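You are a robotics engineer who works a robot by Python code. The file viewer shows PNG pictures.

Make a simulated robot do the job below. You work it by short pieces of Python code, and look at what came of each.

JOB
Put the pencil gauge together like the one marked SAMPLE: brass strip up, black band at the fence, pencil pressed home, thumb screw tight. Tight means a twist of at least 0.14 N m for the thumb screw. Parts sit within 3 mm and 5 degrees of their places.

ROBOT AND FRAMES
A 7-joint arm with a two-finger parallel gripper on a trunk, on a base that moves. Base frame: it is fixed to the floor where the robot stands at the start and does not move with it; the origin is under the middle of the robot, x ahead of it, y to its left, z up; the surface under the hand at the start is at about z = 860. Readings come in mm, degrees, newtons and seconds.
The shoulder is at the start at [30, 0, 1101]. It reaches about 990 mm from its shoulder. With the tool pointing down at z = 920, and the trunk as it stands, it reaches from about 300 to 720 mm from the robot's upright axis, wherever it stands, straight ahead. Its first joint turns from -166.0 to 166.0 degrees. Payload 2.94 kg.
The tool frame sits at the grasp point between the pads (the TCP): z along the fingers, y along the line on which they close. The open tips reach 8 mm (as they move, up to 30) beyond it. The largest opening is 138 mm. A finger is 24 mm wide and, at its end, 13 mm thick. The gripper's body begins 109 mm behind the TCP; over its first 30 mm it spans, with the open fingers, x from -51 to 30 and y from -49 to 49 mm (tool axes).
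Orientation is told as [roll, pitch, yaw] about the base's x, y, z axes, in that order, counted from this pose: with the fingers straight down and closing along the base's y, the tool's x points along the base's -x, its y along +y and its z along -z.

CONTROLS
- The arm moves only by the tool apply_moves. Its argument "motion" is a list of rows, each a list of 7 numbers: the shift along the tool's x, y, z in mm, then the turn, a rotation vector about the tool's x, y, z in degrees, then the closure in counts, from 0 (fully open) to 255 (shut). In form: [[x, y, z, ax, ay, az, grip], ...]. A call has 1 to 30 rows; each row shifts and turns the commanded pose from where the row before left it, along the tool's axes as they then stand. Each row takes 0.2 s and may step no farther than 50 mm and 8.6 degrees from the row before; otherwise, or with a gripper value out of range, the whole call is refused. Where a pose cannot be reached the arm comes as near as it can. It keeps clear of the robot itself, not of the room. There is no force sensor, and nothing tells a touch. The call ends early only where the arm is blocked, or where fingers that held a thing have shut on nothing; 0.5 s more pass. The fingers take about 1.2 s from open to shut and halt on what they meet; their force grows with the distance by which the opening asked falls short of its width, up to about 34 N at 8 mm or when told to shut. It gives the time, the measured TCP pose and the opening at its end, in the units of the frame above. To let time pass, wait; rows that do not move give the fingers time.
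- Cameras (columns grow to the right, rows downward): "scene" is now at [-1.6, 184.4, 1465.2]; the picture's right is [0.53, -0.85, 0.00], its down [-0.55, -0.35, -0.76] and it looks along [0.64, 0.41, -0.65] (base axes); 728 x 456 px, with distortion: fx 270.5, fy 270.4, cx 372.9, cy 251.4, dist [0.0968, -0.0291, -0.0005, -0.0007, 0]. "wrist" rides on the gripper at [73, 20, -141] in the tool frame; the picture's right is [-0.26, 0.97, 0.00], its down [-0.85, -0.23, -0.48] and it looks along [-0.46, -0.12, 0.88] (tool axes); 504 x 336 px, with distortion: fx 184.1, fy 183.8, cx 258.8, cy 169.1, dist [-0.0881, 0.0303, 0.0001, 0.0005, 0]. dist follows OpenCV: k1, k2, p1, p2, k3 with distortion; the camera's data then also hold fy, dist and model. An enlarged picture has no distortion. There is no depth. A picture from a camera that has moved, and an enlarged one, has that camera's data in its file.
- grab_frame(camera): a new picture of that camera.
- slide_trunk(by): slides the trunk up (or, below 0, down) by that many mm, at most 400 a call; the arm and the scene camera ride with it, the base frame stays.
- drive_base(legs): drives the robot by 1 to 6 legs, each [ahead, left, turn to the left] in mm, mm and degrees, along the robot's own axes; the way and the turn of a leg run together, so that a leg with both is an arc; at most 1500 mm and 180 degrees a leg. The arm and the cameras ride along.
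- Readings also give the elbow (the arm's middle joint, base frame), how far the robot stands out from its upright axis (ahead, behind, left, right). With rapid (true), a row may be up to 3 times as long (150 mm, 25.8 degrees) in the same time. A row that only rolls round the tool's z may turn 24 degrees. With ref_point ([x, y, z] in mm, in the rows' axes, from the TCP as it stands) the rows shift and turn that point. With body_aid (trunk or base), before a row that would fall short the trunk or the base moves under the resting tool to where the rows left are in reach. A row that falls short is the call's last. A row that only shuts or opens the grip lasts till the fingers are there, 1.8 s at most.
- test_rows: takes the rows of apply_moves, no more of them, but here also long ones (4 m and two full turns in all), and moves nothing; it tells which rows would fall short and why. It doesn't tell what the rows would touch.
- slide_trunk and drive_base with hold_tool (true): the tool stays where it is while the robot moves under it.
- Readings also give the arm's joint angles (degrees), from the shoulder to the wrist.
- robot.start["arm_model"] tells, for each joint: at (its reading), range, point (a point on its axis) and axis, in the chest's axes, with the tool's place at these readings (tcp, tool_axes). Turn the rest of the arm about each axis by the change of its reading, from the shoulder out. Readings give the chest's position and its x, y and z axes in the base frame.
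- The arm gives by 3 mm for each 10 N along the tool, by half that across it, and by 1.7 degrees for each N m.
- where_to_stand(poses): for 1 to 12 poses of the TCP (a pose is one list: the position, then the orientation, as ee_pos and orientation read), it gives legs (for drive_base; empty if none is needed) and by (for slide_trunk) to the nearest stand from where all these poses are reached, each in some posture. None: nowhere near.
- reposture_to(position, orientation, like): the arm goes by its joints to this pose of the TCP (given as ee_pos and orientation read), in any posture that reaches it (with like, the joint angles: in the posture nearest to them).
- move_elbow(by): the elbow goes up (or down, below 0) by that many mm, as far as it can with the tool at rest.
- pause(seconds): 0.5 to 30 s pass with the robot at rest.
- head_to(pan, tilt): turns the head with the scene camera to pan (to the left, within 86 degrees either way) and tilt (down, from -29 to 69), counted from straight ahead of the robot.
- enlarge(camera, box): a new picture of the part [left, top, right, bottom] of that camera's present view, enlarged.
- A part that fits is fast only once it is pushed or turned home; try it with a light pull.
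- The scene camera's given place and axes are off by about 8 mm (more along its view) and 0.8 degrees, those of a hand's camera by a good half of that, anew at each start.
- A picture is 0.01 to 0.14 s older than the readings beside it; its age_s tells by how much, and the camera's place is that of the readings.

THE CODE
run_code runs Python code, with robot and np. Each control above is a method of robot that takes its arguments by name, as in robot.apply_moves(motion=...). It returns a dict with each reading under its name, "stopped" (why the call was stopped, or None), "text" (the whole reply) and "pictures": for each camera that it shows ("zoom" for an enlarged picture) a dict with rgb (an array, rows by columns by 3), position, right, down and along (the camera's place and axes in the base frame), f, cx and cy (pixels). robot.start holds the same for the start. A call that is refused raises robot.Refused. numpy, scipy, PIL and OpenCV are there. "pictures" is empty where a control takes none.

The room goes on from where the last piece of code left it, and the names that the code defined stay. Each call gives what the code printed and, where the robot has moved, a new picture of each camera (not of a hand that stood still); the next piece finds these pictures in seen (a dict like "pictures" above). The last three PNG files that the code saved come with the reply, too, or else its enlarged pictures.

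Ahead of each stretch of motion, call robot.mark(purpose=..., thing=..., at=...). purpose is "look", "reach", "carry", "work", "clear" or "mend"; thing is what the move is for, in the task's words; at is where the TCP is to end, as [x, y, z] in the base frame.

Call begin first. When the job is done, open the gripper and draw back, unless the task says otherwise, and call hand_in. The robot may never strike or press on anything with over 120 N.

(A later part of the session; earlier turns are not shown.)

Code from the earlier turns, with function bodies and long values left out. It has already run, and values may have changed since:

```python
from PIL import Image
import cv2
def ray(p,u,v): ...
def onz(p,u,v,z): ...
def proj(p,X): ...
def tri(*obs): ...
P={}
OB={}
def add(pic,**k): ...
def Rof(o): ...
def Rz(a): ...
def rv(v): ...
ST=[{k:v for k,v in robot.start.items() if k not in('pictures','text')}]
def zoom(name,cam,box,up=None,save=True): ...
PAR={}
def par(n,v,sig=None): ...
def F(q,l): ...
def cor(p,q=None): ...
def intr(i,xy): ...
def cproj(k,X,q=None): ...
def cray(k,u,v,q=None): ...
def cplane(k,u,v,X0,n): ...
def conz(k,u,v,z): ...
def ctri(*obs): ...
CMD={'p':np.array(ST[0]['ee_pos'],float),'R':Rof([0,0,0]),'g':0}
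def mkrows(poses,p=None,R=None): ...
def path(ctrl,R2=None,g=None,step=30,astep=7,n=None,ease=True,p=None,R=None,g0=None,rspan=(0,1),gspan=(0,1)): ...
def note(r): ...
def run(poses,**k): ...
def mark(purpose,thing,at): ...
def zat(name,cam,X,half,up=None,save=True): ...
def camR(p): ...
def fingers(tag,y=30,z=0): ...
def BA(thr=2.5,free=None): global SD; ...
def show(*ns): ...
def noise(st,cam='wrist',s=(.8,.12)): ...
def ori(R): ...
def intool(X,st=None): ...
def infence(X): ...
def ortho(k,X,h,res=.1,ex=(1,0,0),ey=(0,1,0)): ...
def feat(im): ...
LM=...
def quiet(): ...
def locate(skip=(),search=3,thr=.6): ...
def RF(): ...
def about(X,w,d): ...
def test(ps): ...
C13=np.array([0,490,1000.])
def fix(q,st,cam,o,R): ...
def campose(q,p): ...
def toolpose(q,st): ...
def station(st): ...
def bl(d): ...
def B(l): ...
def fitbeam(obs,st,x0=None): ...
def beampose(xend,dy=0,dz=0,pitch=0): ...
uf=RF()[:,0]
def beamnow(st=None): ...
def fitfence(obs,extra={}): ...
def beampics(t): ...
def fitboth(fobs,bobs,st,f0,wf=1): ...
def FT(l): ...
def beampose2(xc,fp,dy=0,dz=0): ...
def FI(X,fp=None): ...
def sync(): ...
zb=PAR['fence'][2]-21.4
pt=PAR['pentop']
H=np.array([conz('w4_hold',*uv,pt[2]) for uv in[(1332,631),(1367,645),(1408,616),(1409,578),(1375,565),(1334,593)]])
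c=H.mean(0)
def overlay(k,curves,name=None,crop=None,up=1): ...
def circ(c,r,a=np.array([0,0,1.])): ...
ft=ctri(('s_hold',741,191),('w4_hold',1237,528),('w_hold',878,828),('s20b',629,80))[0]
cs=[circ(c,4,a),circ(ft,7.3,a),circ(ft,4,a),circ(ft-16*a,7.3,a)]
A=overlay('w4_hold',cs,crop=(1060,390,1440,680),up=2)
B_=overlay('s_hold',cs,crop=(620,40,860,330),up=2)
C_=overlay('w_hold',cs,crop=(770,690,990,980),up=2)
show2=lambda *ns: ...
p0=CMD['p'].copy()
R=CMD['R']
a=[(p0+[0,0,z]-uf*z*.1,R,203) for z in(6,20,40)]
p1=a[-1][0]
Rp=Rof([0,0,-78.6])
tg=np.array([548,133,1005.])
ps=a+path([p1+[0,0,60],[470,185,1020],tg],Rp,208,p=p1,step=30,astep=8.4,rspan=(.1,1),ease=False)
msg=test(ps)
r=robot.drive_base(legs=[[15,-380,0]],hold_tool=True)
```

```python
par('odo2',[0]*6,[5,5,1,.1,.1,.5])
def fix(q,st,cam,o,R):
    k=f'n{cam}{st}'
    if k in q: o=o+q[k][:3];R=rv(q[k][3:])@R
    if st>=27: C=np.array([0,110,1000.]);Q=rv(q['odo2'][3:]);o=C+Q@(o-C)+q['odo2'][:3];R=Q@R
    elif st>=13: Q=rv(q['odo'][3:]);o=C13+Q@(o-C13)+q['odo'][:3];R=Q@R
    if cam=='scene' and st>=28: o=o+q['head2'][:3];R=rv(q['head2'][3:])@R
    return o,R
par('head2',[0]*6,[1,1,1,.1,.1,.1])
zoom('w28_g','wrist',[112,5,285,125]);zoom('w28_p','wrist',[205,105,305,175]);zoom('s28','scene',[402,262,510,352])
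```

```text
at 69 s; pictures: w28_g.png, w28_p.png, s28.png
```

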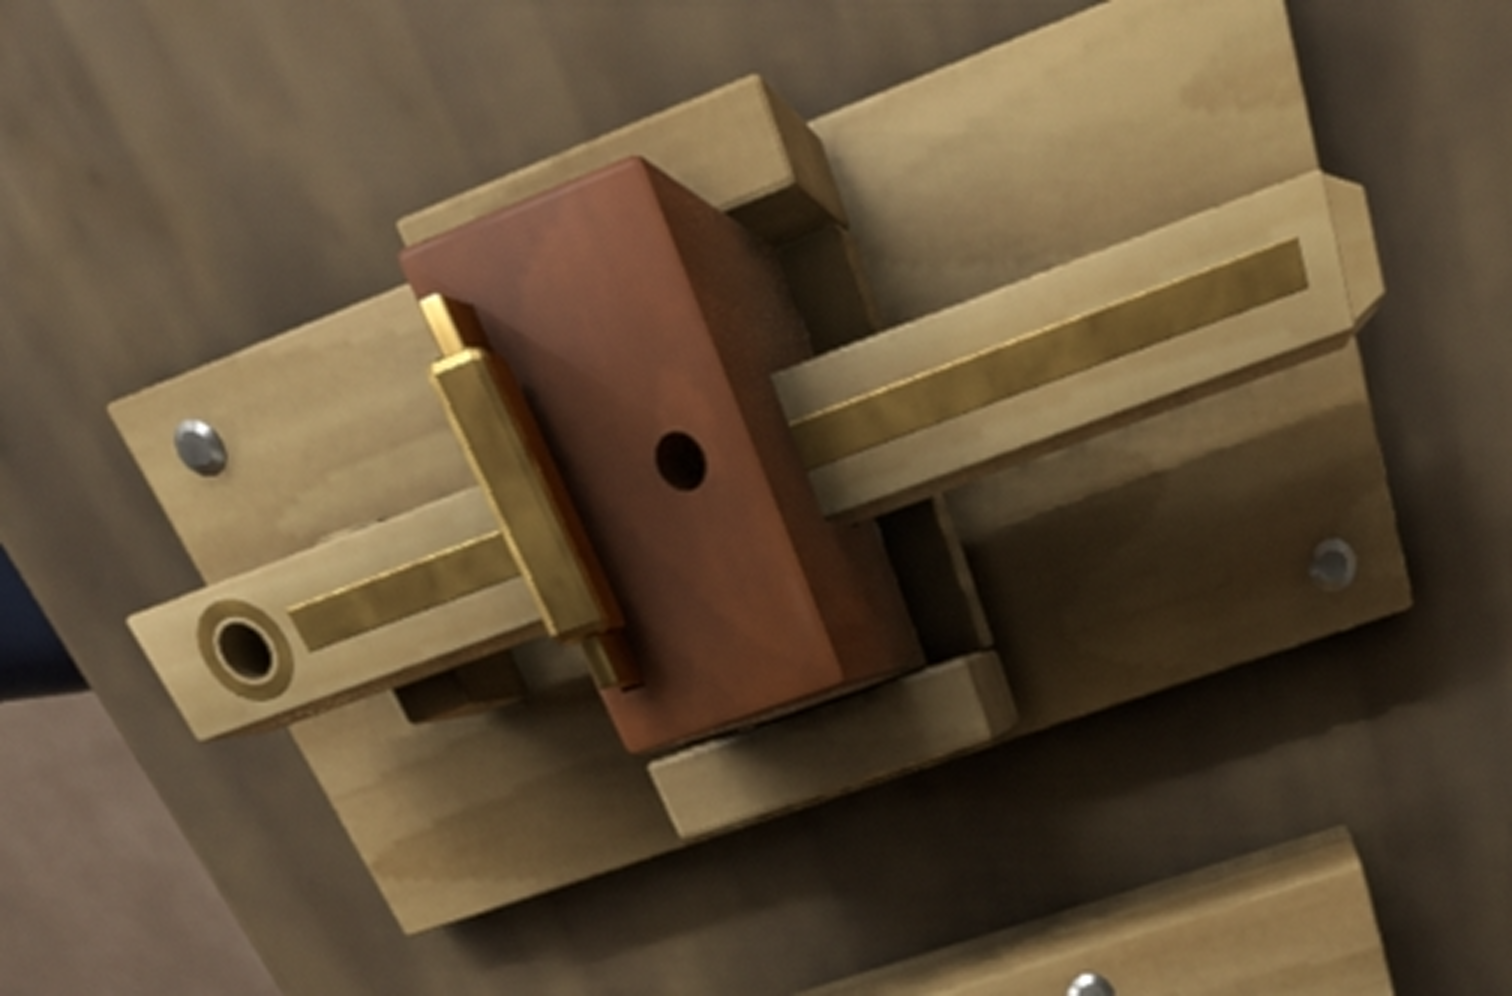

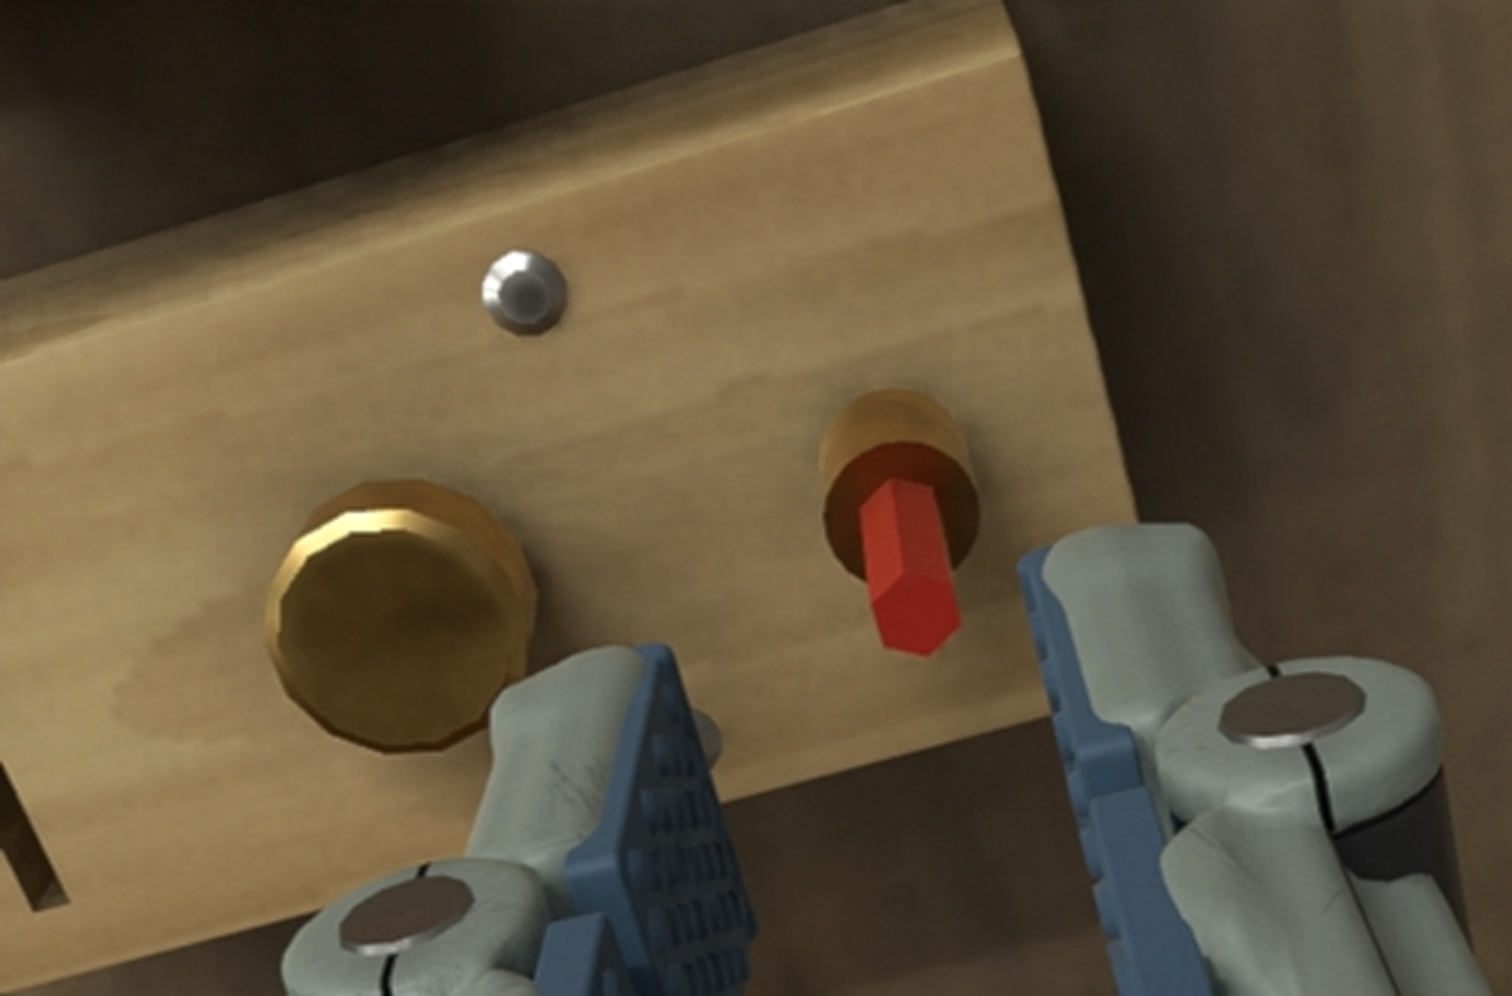

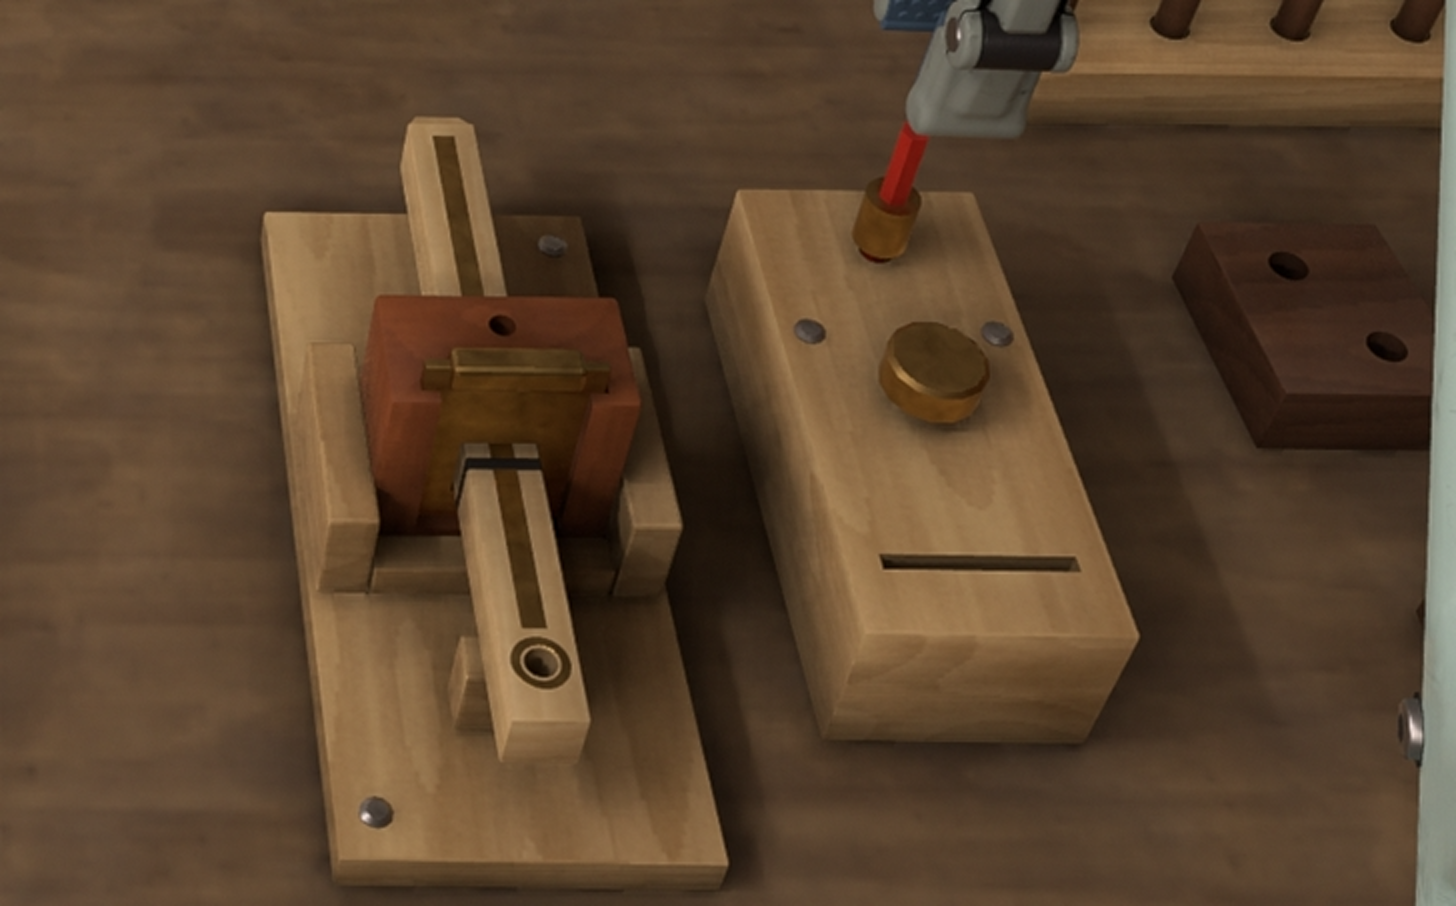

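```python
add('w28_g',jscF=(201,448),jscB=(1333,564),jFL=(106,406),jFR=(406,935),lBO=(757,72),lFO=(396,220),qFO=(681,840),qFI=(646,765),ph=(245,650),sh=(681,461),n0L=(286,609),n0R=(309,652),n1L=(1299,236),n1R=(1309,288))
add('w28_p',hscL=(525,293),pentop=(916,614),knob=(396,638),slFR=(33,912))
add('s28',jscF=(376,812),jscB=(552,245),jBL=(264,211),jFR=(729,866),hscL=(810,330),hscR=(997,333),hBL=(738,190),hBR=(974,193),slFL=(883,570),slFR=(1080,572),b1=(1288,266),b2=(1387,347),lFO=(327,521),lFI=(379,521),qFO=(683,526),ph=(541,662),sh=(502,325),n0L=(521,628),n0R=(548,628),n1L=(433,136),n1R=(454,136),knob=(937,356))
for n in('b1','b2','b3','b4'): LM[n]='w1_far'
LM.pop('hole')
station(28)
BA(free=['odo2','head2','nwrist28'],thr=30);BA(3)
show('odo2','head2','nwrist28','pentop','knob','ph','sh','wrist','tipN2')
print([infence(PAR[n]) for n in('ph','sh','n0L','n0R','n1L','n1R')])
T=toolpose(PAR,28);print(T[0],ori(T[1]),intool(PAR['pentop']),intool(conz('w28_p',901,516,PAR['pentop'][2]-24)))
```

```text
cost 322.5504410111163 rms 0.7514391130741459 []
cost 244.67039785977278 rms 0.5543903499481871 [('mBR', 'w_fence', [-3.6, -0.0])]
odo2 [ 1.   -0.11  0.3  -0.01  0.01 -0.04] [0.59 0.91 0.67 0.08 0.07 0.08]
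head2 [-0.28  0.06 -0.34 -0.04  0.05  0.02] [0.74 0.78 0.78 0.07 0.07 0.07]
nwrist28 [ 0.85  0.11 -0.04  0.07  0.02 -0.  ] [0.54 0.55 0.5  0.09 0.09 0.08]
pentop [550.52 132.49 949.95] [0.27 0.31 1.27]
knob [501.9  121.41 920.3 ] [0.31 0.37 1.38]
ph [395.32 210.03 912.73] [0.34 0.36 1.3 ]
sh [474.22 228.24 933.81] [0.31 0.36 1.33]
wrist [-4.91 -1.8  -1.05  0.06 -0.21 -0.62] [0.14 0.61 1.13 0.06 0.04 0.02]
tipN2 [11.95  4.4  26.77] [0.22 0.17 1.4 ]
[array([-56.79,   0.68, -21.21]), array([24.18,  0.34, -0.13]), array([-47.71,   3.71, -21.43]), array([-47.71,  -2.32, -21.24]), array([108.27,   3.45, -21.75]), array([108.06,  -2.35, -21.52])]
[ 547.27  132.11 1003.65] [  0.09   0.2  -78.6 ] [-0.46  3.18 53.7 ] [-0.41  2.47 77.7 ]
at 69 s; pictures: none, as the robot has not moved
```

```python
sync();tg=np.array([550.0,132.45,954.8])
mark('reach','pencil',tg)
ps=path([[*tg[:2],990],tg],Rp,215,step=12)
run(ps+[(tg,Rp,255),(tg,Rp,255)])
zoom('w29_p','wrist',[220,115,310,178],2);zat('s29','scene',[550,132,925],60,1.5)
T=locate(skip=('k1','t1','y2','y4','y5','y6'))
```

```text
st 29 t 71.4 pos [549.8, 134.5, 955.0] [-0.1, 0.2, -78.6] gap 7.5 | cmd [550.   132.45 954.8 ] [  0.    0.  -78.6] stopped None 
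   joints [-21.0, 33.5, -25.3, 92.1, 16.3, 58.1, 68.8] chest [-6.2, 111.6, 1101.9] base [-3.8, 114.2, -0.7]
[('hscL', 0.7), ('jscF', 0.7), ('jFL', 0.95), ('jFR', 0.86), ('b2', 0.75), ('d1', 0.77)]
cost 252.39454117626514 rms 0.5555157084080822 [('mBR', 'w_fence', [-3.6, -0.0]), ('jscF', 'w_jig', [-0.1, 2.8])]
tool [549.88 132.78 955.11] [ -0.09   0.19 -78.61] minus cmd [-0.12  0.33  0.31]
at 71 s; pictures: scene, wrist, w29_p.png, s29.png
```

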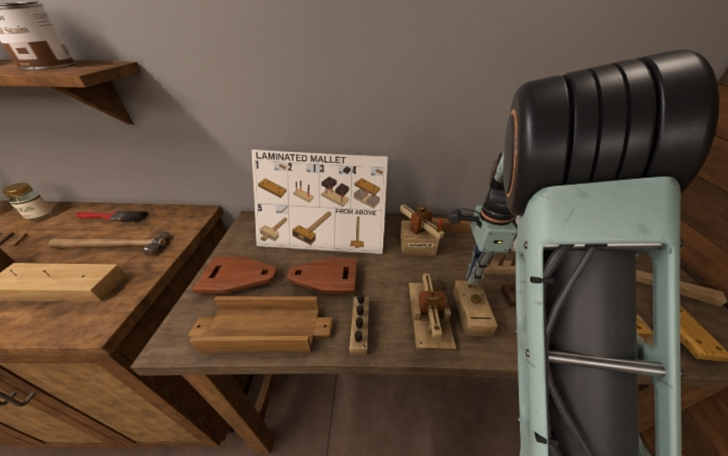

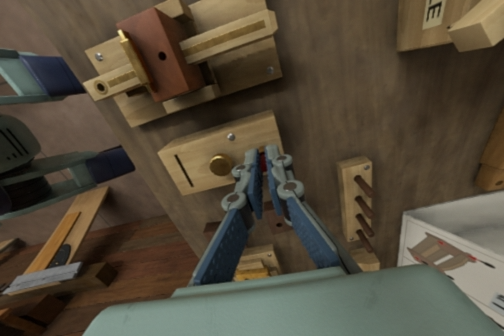

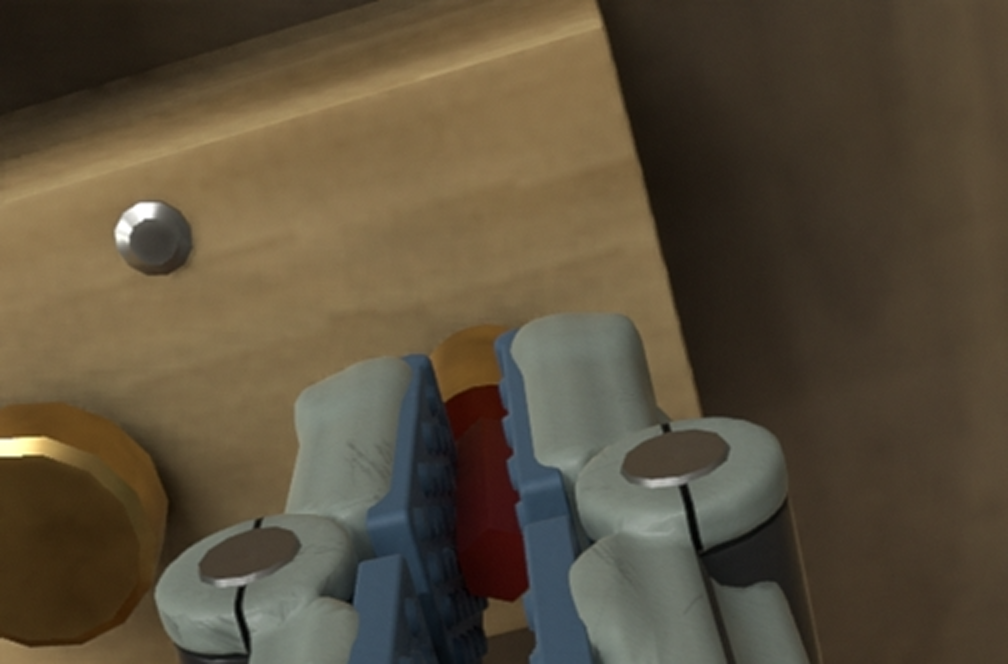

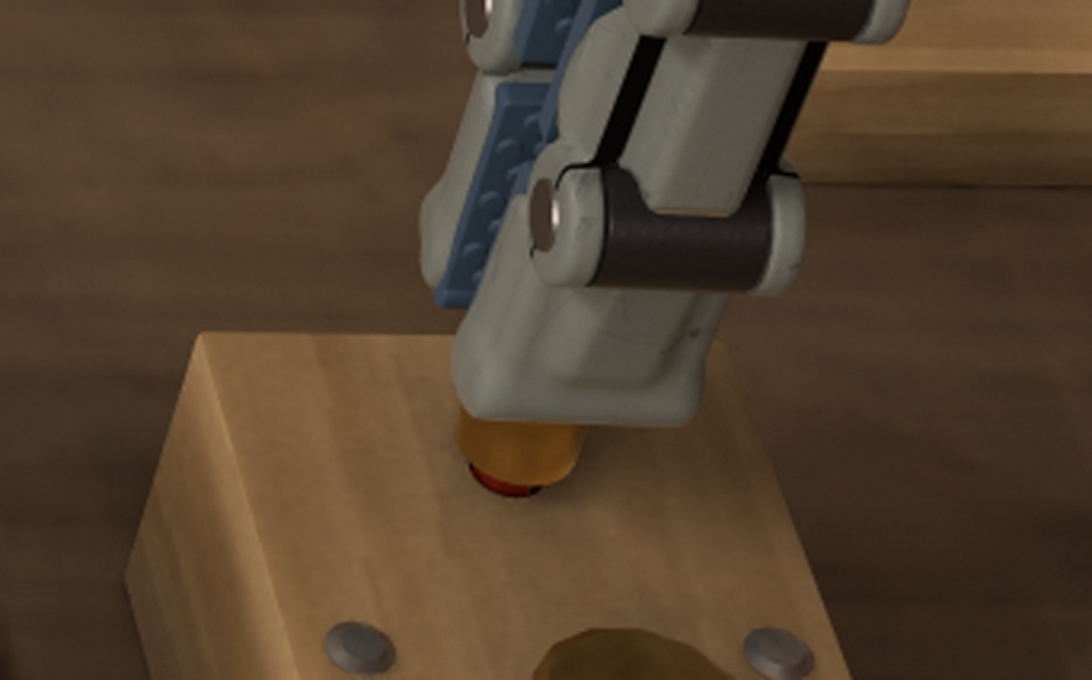

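```python
sync();p0=CMD['p'].copy();R=CMD['R']
a=[(p0+[0,0,z],R,255) for z in(2,7,16,28,42)];p1=a[-1][0]
tg=np.array([*PAR['ph'][:2],1001.])
ps=a+path([p1+[0,0,40],[460,155,1030],tg+[0,0,28],tg],Rp,p=p1,step=28)
mark('carry','pencil',tg)
run(ps)
zoom('w30_p','wrist',[215,90,315,160]);zat('s30','scene',PAR['ph']+[0,0,15],70)
SK2=('k1','t1','y2','y4','y5','y6');T=locate(skip=SK2)
```

```text
st 30 t 74.7 pos [396.2, 210.7, 999.3] [0.1, 0.0, -78.4] gap 7.5 | cmd [ 395.32  210.03 1001.  ] [  0.    0.  -78.6] stopped None 
   joints [-38.1, 8.4, -24.3, 119.0, 4.1, 53.3, 89.5] chest [-6.1, 111.6, 1101.9] base [-3.8, 114.2, -0.7]
[('hscL', 0.8), ('hscR', 0.82), ('jscF', 0.66), ('jscB', 0.68), ('jFL', 0.78), ('hBR', 0.96), ('b1', 0.8), ('jBL', 0.87)]
cost 277.80206924178 rms 0.6105994324914419 [('mBR', 'w_fence', [-3.6, -0.0]), ('jscF', 'w_jig', [-0.1, 2.8]), ('jFL', 'L30_jFL', [1.0, 8.6])]
tool [394.77 209.36 999.98] [ -0.02  -0.13 -78.58] minus cmd [-0.55 -0.66 -1.02]
at 75 s; pictures: scene, wrist, w30_p.png, s30.png
```

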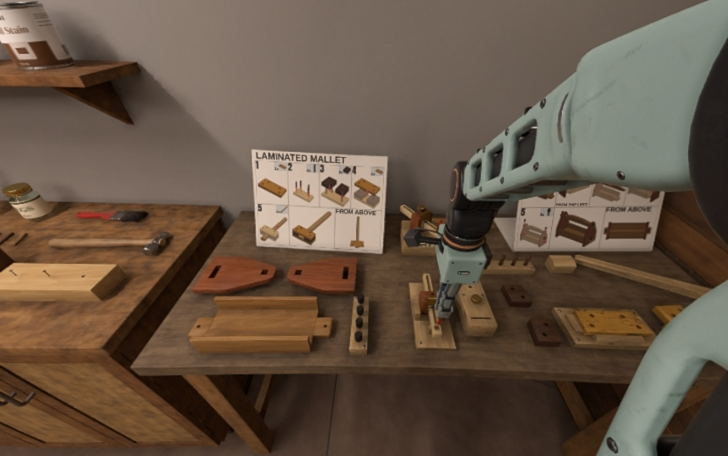

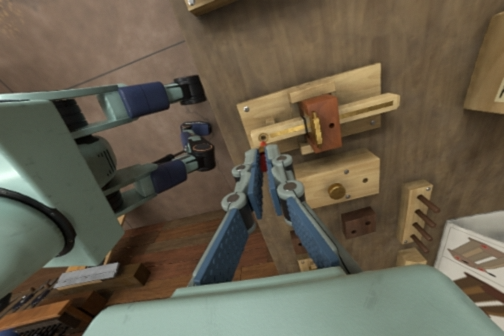

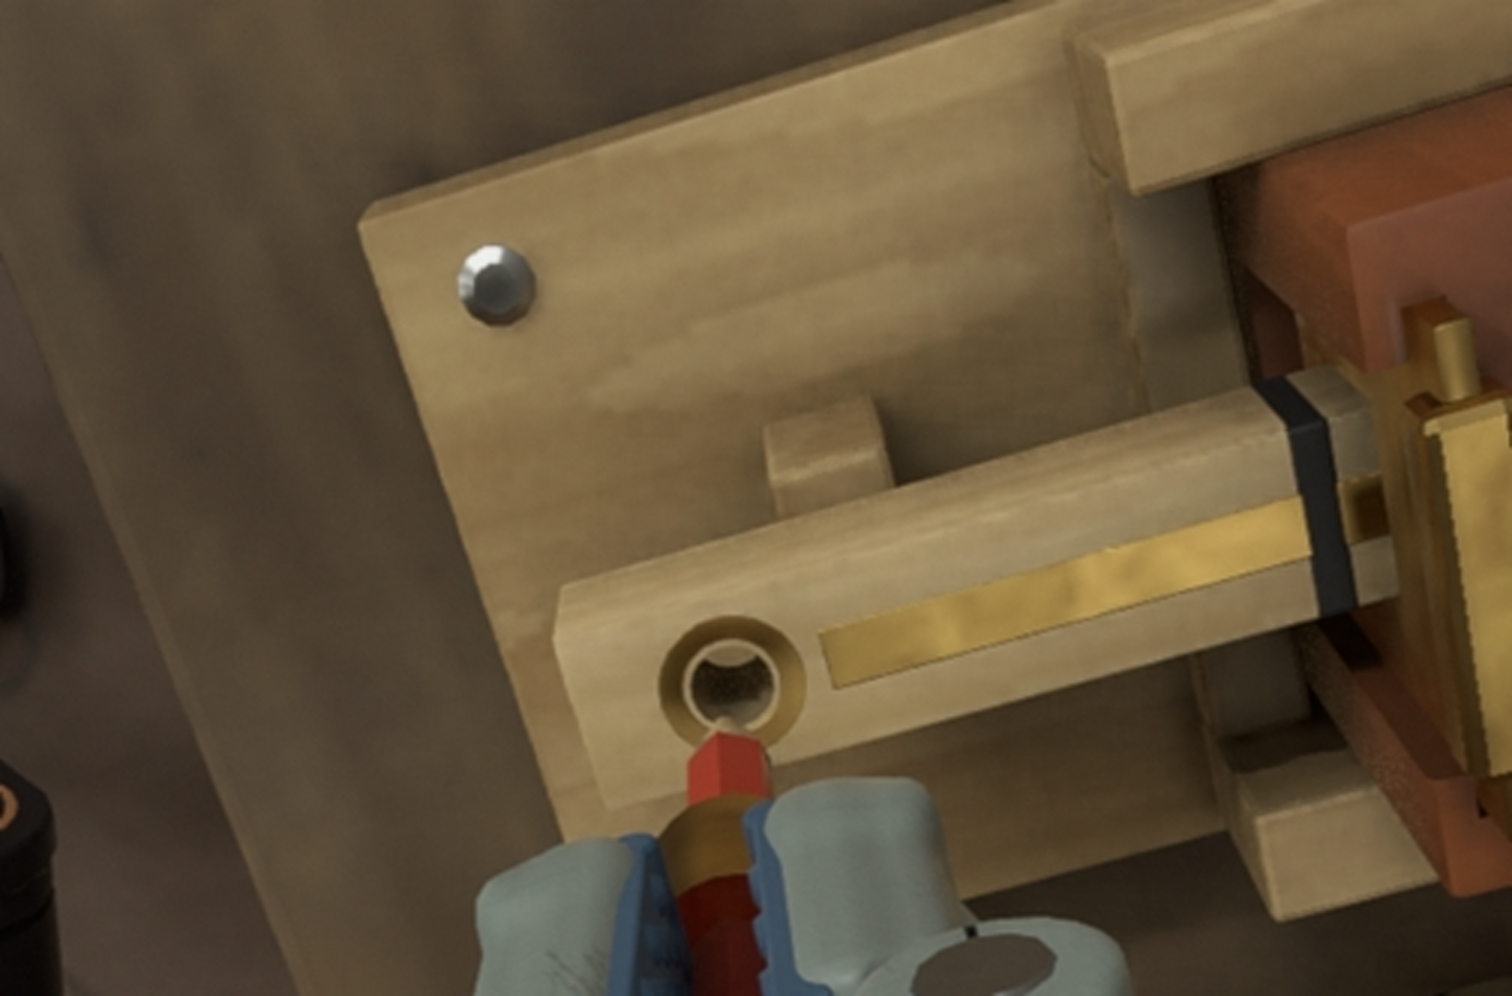

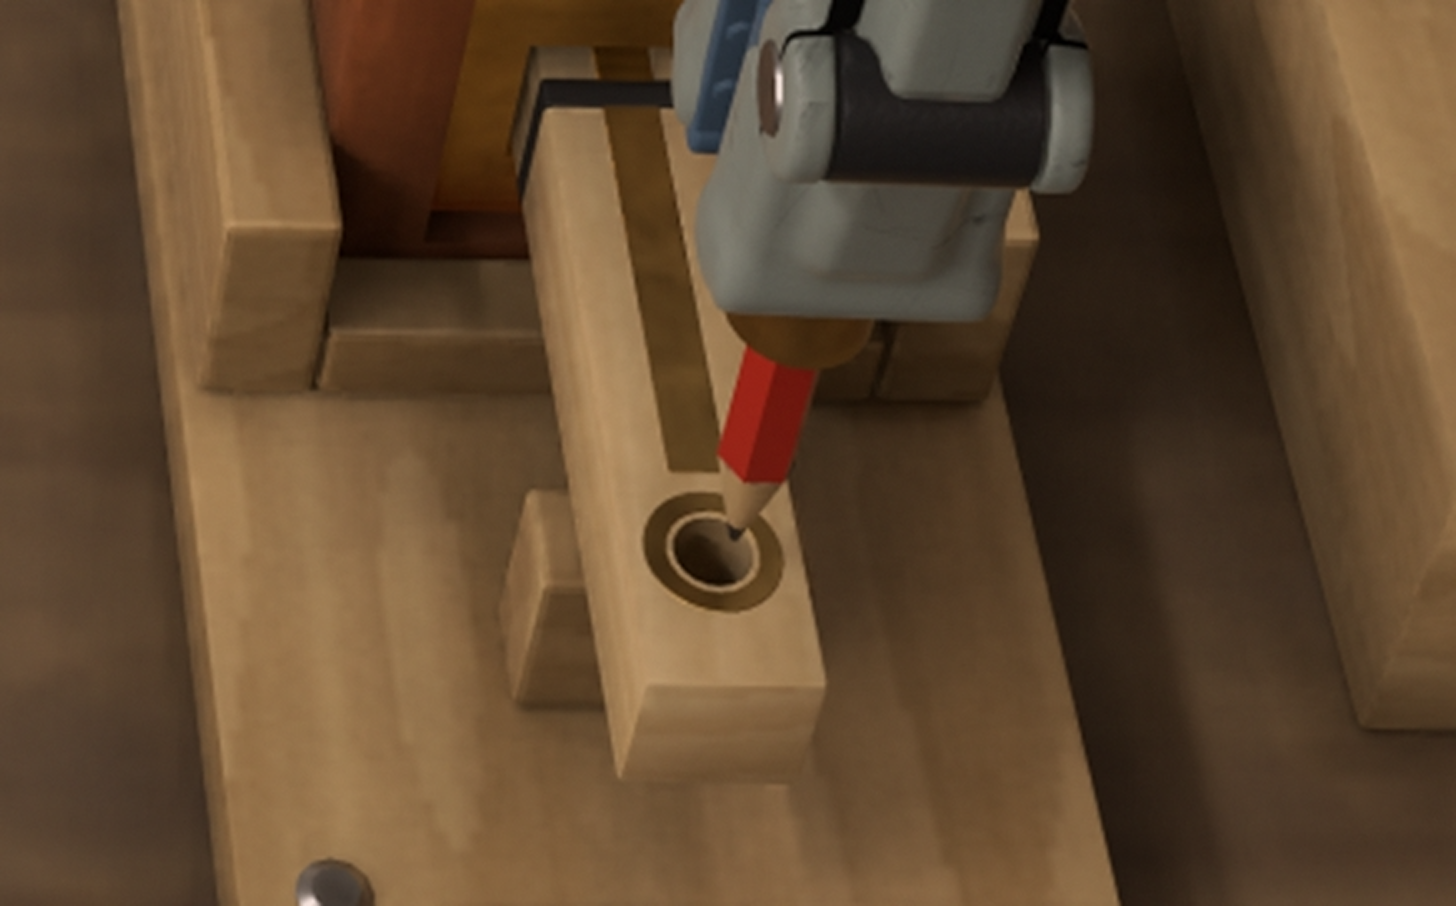

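```python
OB['jFL'].pop('L30_jFL');LM.pop('jFL')
add('w30_p',ph=(732,685),jscF=(497,285),n0L=(819,634),n0R=(835,688),lFI=(1136,197))
add('s30',ph=(713,551),n0L=(669,470),lFO=(228,228),lFI=(339,228))
noise(30,'scene',(.5,.03));BA(3,free=['nwrist30','nscene30','ph','n0L','n0R']);T=toolpose(PAR,30);print(T[0],ori(T[1]))
ph=PAR['ph']
tip,e=ctri(('s30',735,540),('w30_p',726,722));print(e,RF().T@(tip-ph),intool(tip))
c,e=ctri(('s30',718,457),('w30_p',720,731));print('left edge of hex foot',e,RF().T@(c-ph),intool(c))
print('hex foot corners',[intool(conz('w30_p',*uv,c[2])) for uv in[(688,758),(762,743)]],[intool(conz('s30',*uv,c[2])) for uv in[(748,483),(783,482)]])
print('hole dia',np.linalg.norm(conz('w30_p',689,685,ph[2])-conz('w30_p',775,685,ph[2])))
print('band',infence(conz('w30_p',1337,484,ph[2])),infence(conz('w30_p',1301,495,ph[2])),'fence front',infence(conz('w30_p',1347,229,PAR['sh'][2])),infence(conz('w30_p',1365,371,PAR['sh'][2])))
print('collar',intool(cplane('w30_p',722,796,T[0],T[1][:,1])))
```

```text
cost 270.636049558754 rms 0.5623142578470351 [('mBR', 'w_fence', [-3.6, -0.0])]
[ 394.79  209.47 1000.05] [ -0.04  -0.14 -78.6 ]
[0.23, 0.23] [-1.2  -1.59  4.  ] [-0.88 -0.52 83.46]
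left edge of hex foot [0.1, 0.1] [-0.78  2.28 17.45] [ 2.96 -0.23 70.  ]
hex foot corners [array([ 1.15, -3.54, 70.  ]), array([ 0.87,  3.05, 70.  ])] [array([ 0.54, -3.08, 70.  ]), array([-2.86, -2.8 , 70.01])]
hole dia 8.031688109261728
band [  0.37   3.66 -21.35] [ -2.9    3.59 -21.35] fence front [ 0.7  29.93 -0.13] [ 0.32 18.76 -0.13]
collar [ 3.95  0.   51.46]
at 75 s; pictures: none, as the robot has not moved
```

```python
sync();d=RF()@[.75,1.55,0];tg=CMD['p']+d+[0,0,-21.5]
mark('carry','pencil',tg)
run(path([CMD['p']+d+[0,0,-3],CMD['p']+d+[0,0,-6],tg],step=4.5))
zoom('w31_p','wrist',[215,100,315,170],2);zat('s31','scene',PAR['ph']+[0,0,15],70,1.5)
T=locate(skip=SK2);print('hole now',infence(PAR['ph']))
```

```text
st 31 t 76.3 pos [394.3, 211.7, 979.0] [0.1, -0.1, -78.5] gap 7.5 | cmd [395.16 211.15 978.55] [ -0.04  -0.14 -78.6 ] stopped None 
   joints [-37.7, 10.7, -23.9, 120.3, 5.4, 49.9, 88.7] chest [-6.1, 111.7, 1101.9] base [-3.8, 114.2, -0.7]
[('hscL', 0.77), ('hscR', 0.69), ('jscF', 0.63), ('jscB', 0.68), ('hBR', 0.96), ('b1', 0.79), ('b2', 0.77), ('b4', 0.79), ('d1', 0.84), ('jBL', 0.87)]
cost 279.01664771804775 rms 0.5661175141448715 [('mBR', 'w_fence', [-3.6, -0.0]), ('jscF', 'w_jig', [-0.1, 2.8])]
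tool [395.58 211.8  978.47] [ -0.    -0.12 -78.63] minus cmd [ 0.42  0.65 -0.08]
hole now [-56.84   0.78 -21.35]
at 76 s; pictures: scene, wrist, w31_p.png, s31.png
```

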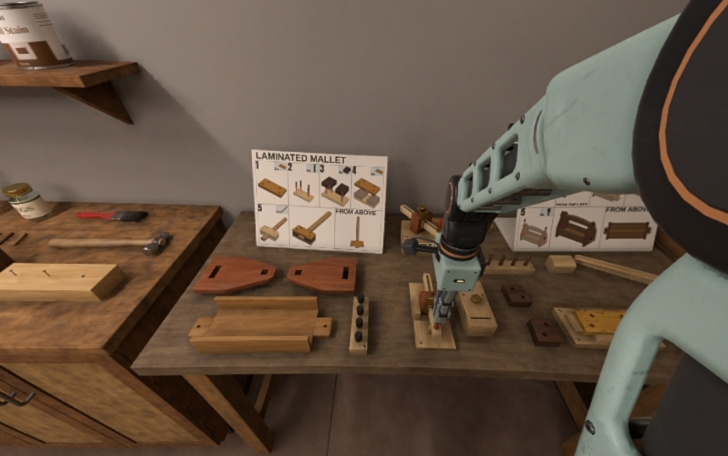

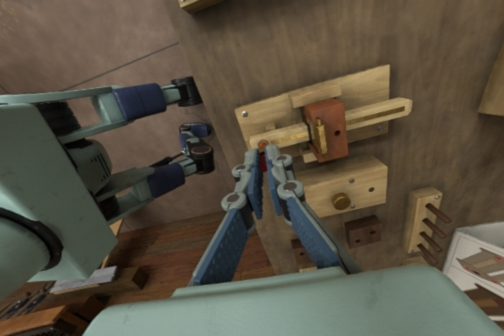

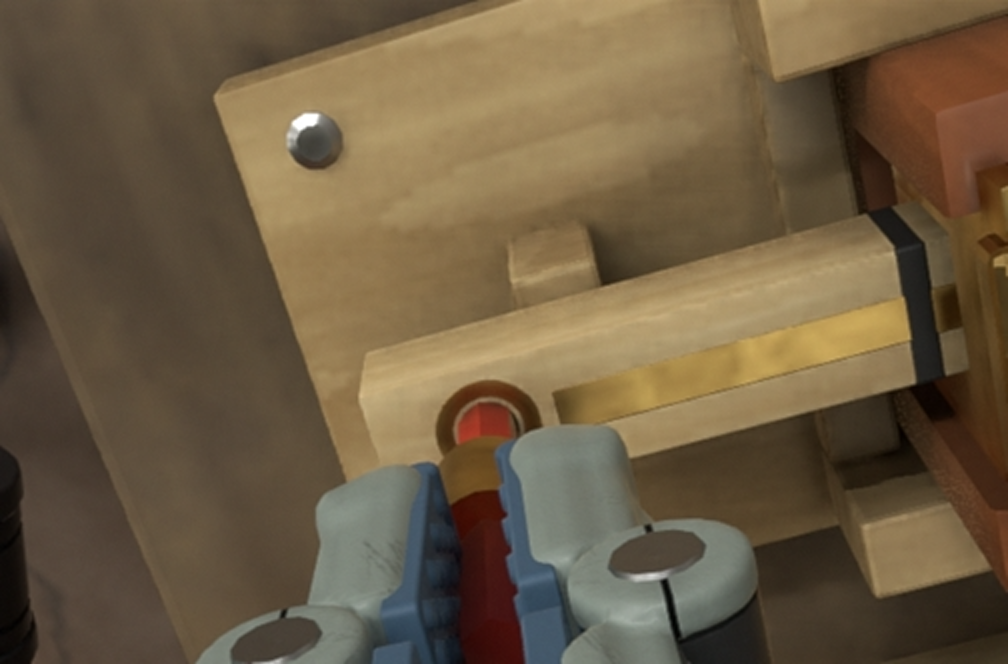

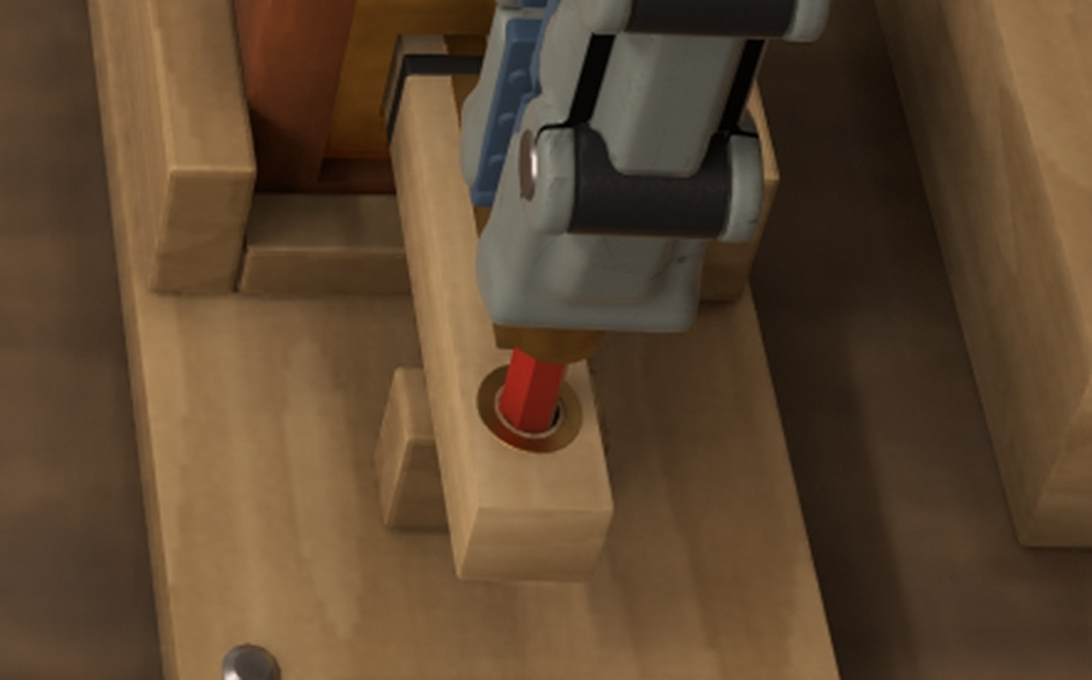

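```python
sync();tg=CMD['p']+RF()@[-.3,-.3,-21.8]
mark('work','pencil',tg)
run(path([tg],step=3.5))
def penpics(t):
    zoom(f'w{t}_p','wrist',[215,95,365,195]);zat(f's{t}','scene',PAR['ph']+[20,0,5],110)
penpics(32)
T=locate(skip=SK2);print('collar bottom',infence(T[0]+T[1]@[-.7,-.2,45.3]))
```

```text
st 32 t 78.1 pos [394.4, 213.6, 960.2] [0.1, 0.0, -78.4] gap 7.5 | cmd [395.36 211.44 956.67] [ -0.    -0.12 -78.63] stopped None 
   joints [-37.1, 12.7, -23.4, 121.8, 6.7, 46.6, 87.6] chest [-6.0, 111.7, 1101.9] base [-3.8, 114.2, -0.7]
[('hscL', 0.75), ('hscR', 0.61), ('jscF', 0.63), ('hBR', 0.96), ('jBL', 0.87)]
cost 286.56594557138914 rms 0.5661484360473373 [('mBR', 'w_fence', [-3.6, -0.0]), ('jscF', 'w_jig', [-0.1, 2.8])]
tool [394.98 212.33 958.79] [ -0.13  -0.14 -78.64] minus cmd [-0.38  0.89  2.12]
collar bottom [-56.93   2.2  -20.45]
at 78 s; pictures: scene, wrist, w32_p.png, s32.png
```

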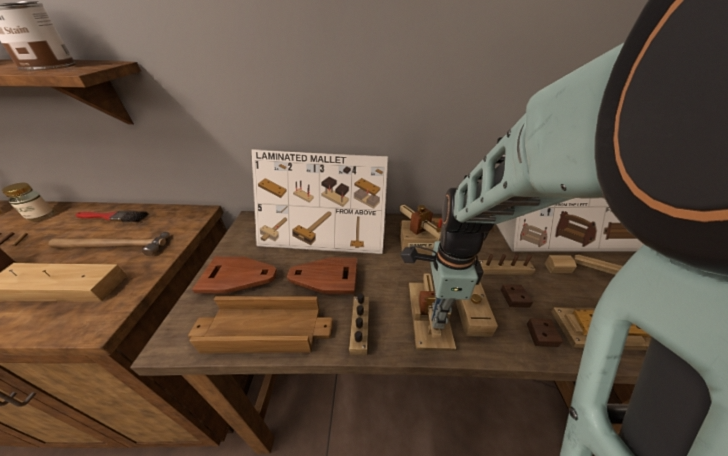

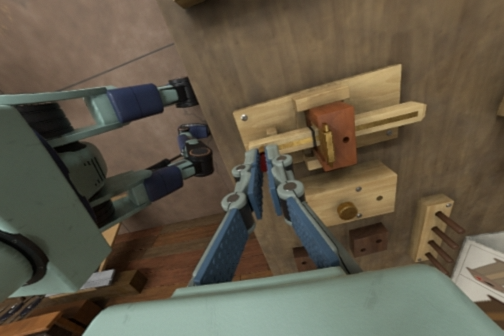

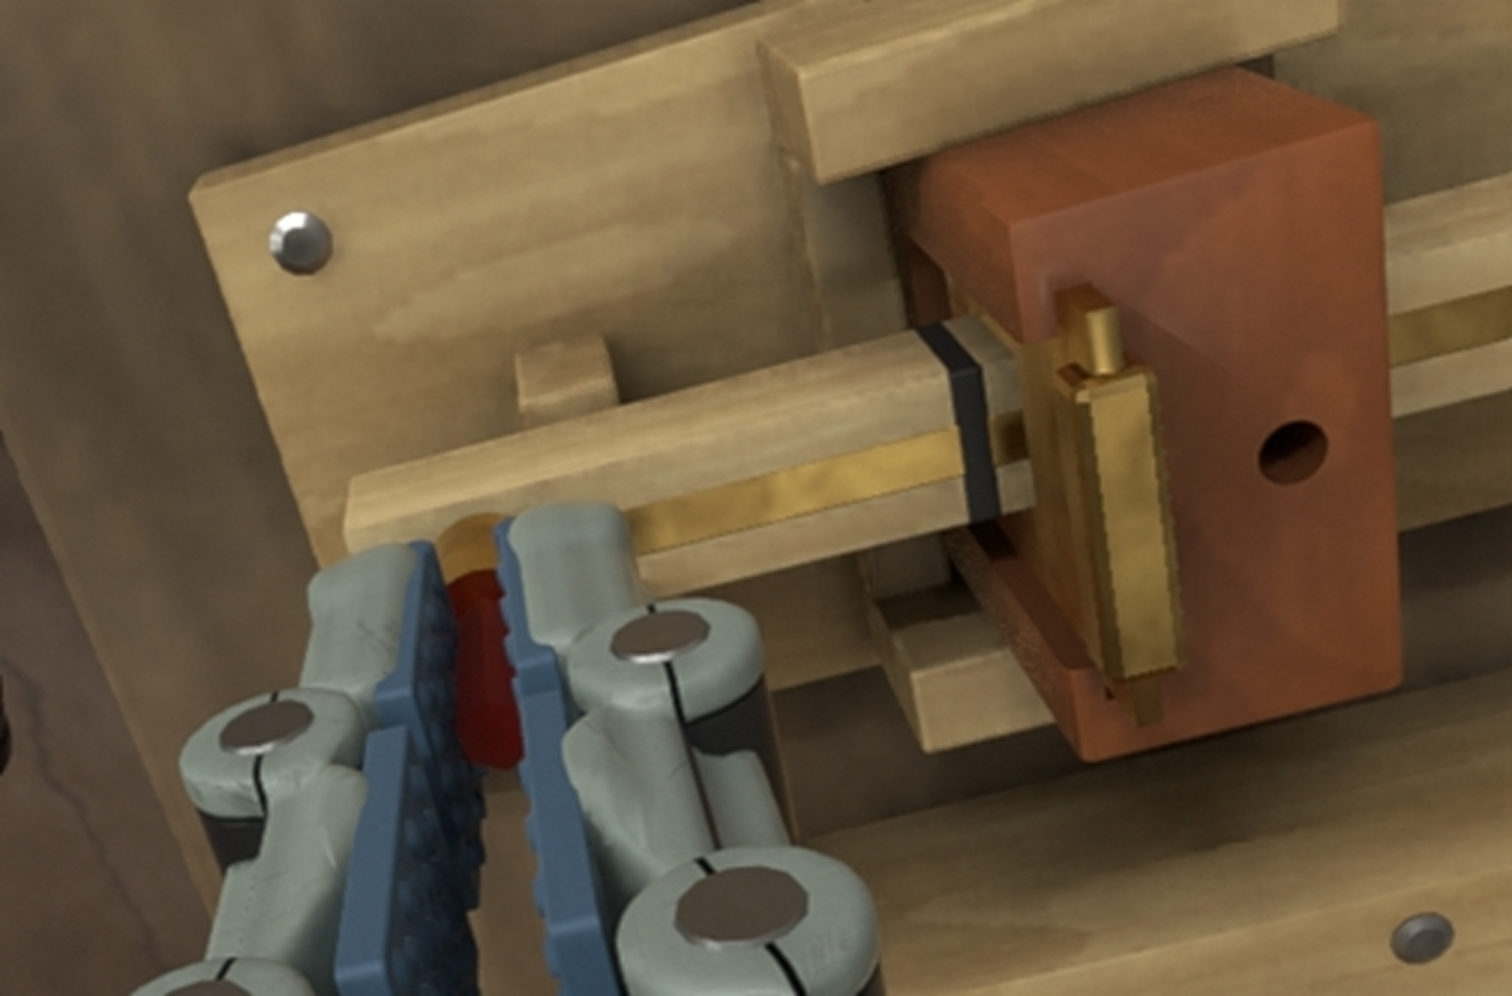

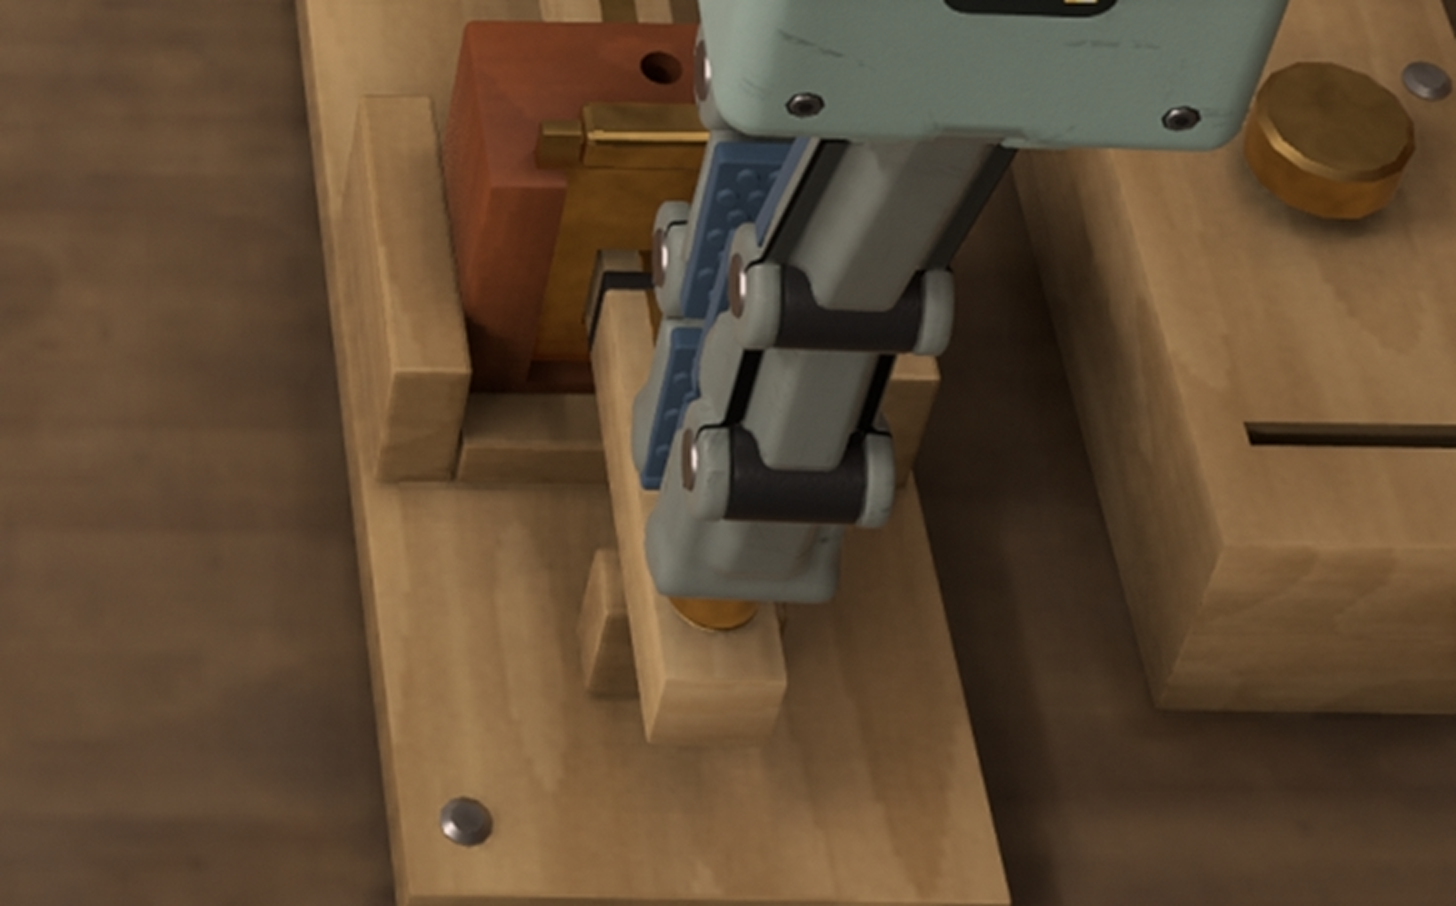

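```python
zat('s32b','scene',PAR['ph']+[0,0,0],40,save=False)
tg=CMD['p']+RF()@[0,-1.1,-4.5]
mark('work','pencil',tg)
run(path([tg],step=1.3)+[(tg,CMD['R'],255)])
zoom('w33_p','wrist',[215,95,365,195]);zat('s33b','scene',PAR['ph']+[0,0,0],40,save=False)
Image.fromarray(np.hstack([P['s32b']['rgb'][:,330:1130],P['s33b']['rgb'][:,330:1130]])).save('cmp.png')
T=locate(skip=SK2);print('collar bottom',infence(T[0]+T[1]@[-.7,-.2,45.3]))
```

```text
st 33 t 79.4 pos [395.5, 212.5, 958.4] [0.1, 0.1, -78.4] gap 7.5 | cmd [395.61 210.37 952.17] [ -0.    -0.12 -78.63] stopped None 
   joints [-36.8, 13.0, -23.4, 121.7, 7.1, 46.5, 87.1] chest [-7.5, 111.5, 1102.1] base [-3.8, 114.2, -0.7]
[('hscL', 0.76), ('hscR', 0.63), ('jscF', 0.64), ('hBR', 0.95), ('b1', 0.78), ('b2', 0.74), ('b4', 0.77), ('d1', 0.82), ('jBL', 0.87)]
cost 295.8797051030978 rms 0.5698372527670779 [('mBR', 'w_fence', [-3.6, -0.0]), ('jscF', 'w_jig', [-0.1, 2.8])]
tool [394.93 211.69 957.49] [ -0.04   0.06 -78.61] minus cmd [-0.68  1.33  5.32]
collar bottom [-57.04   1.74 -21.76]
at 79 s; pictures: scene, wrist, w33_p.png, cmp.png
```

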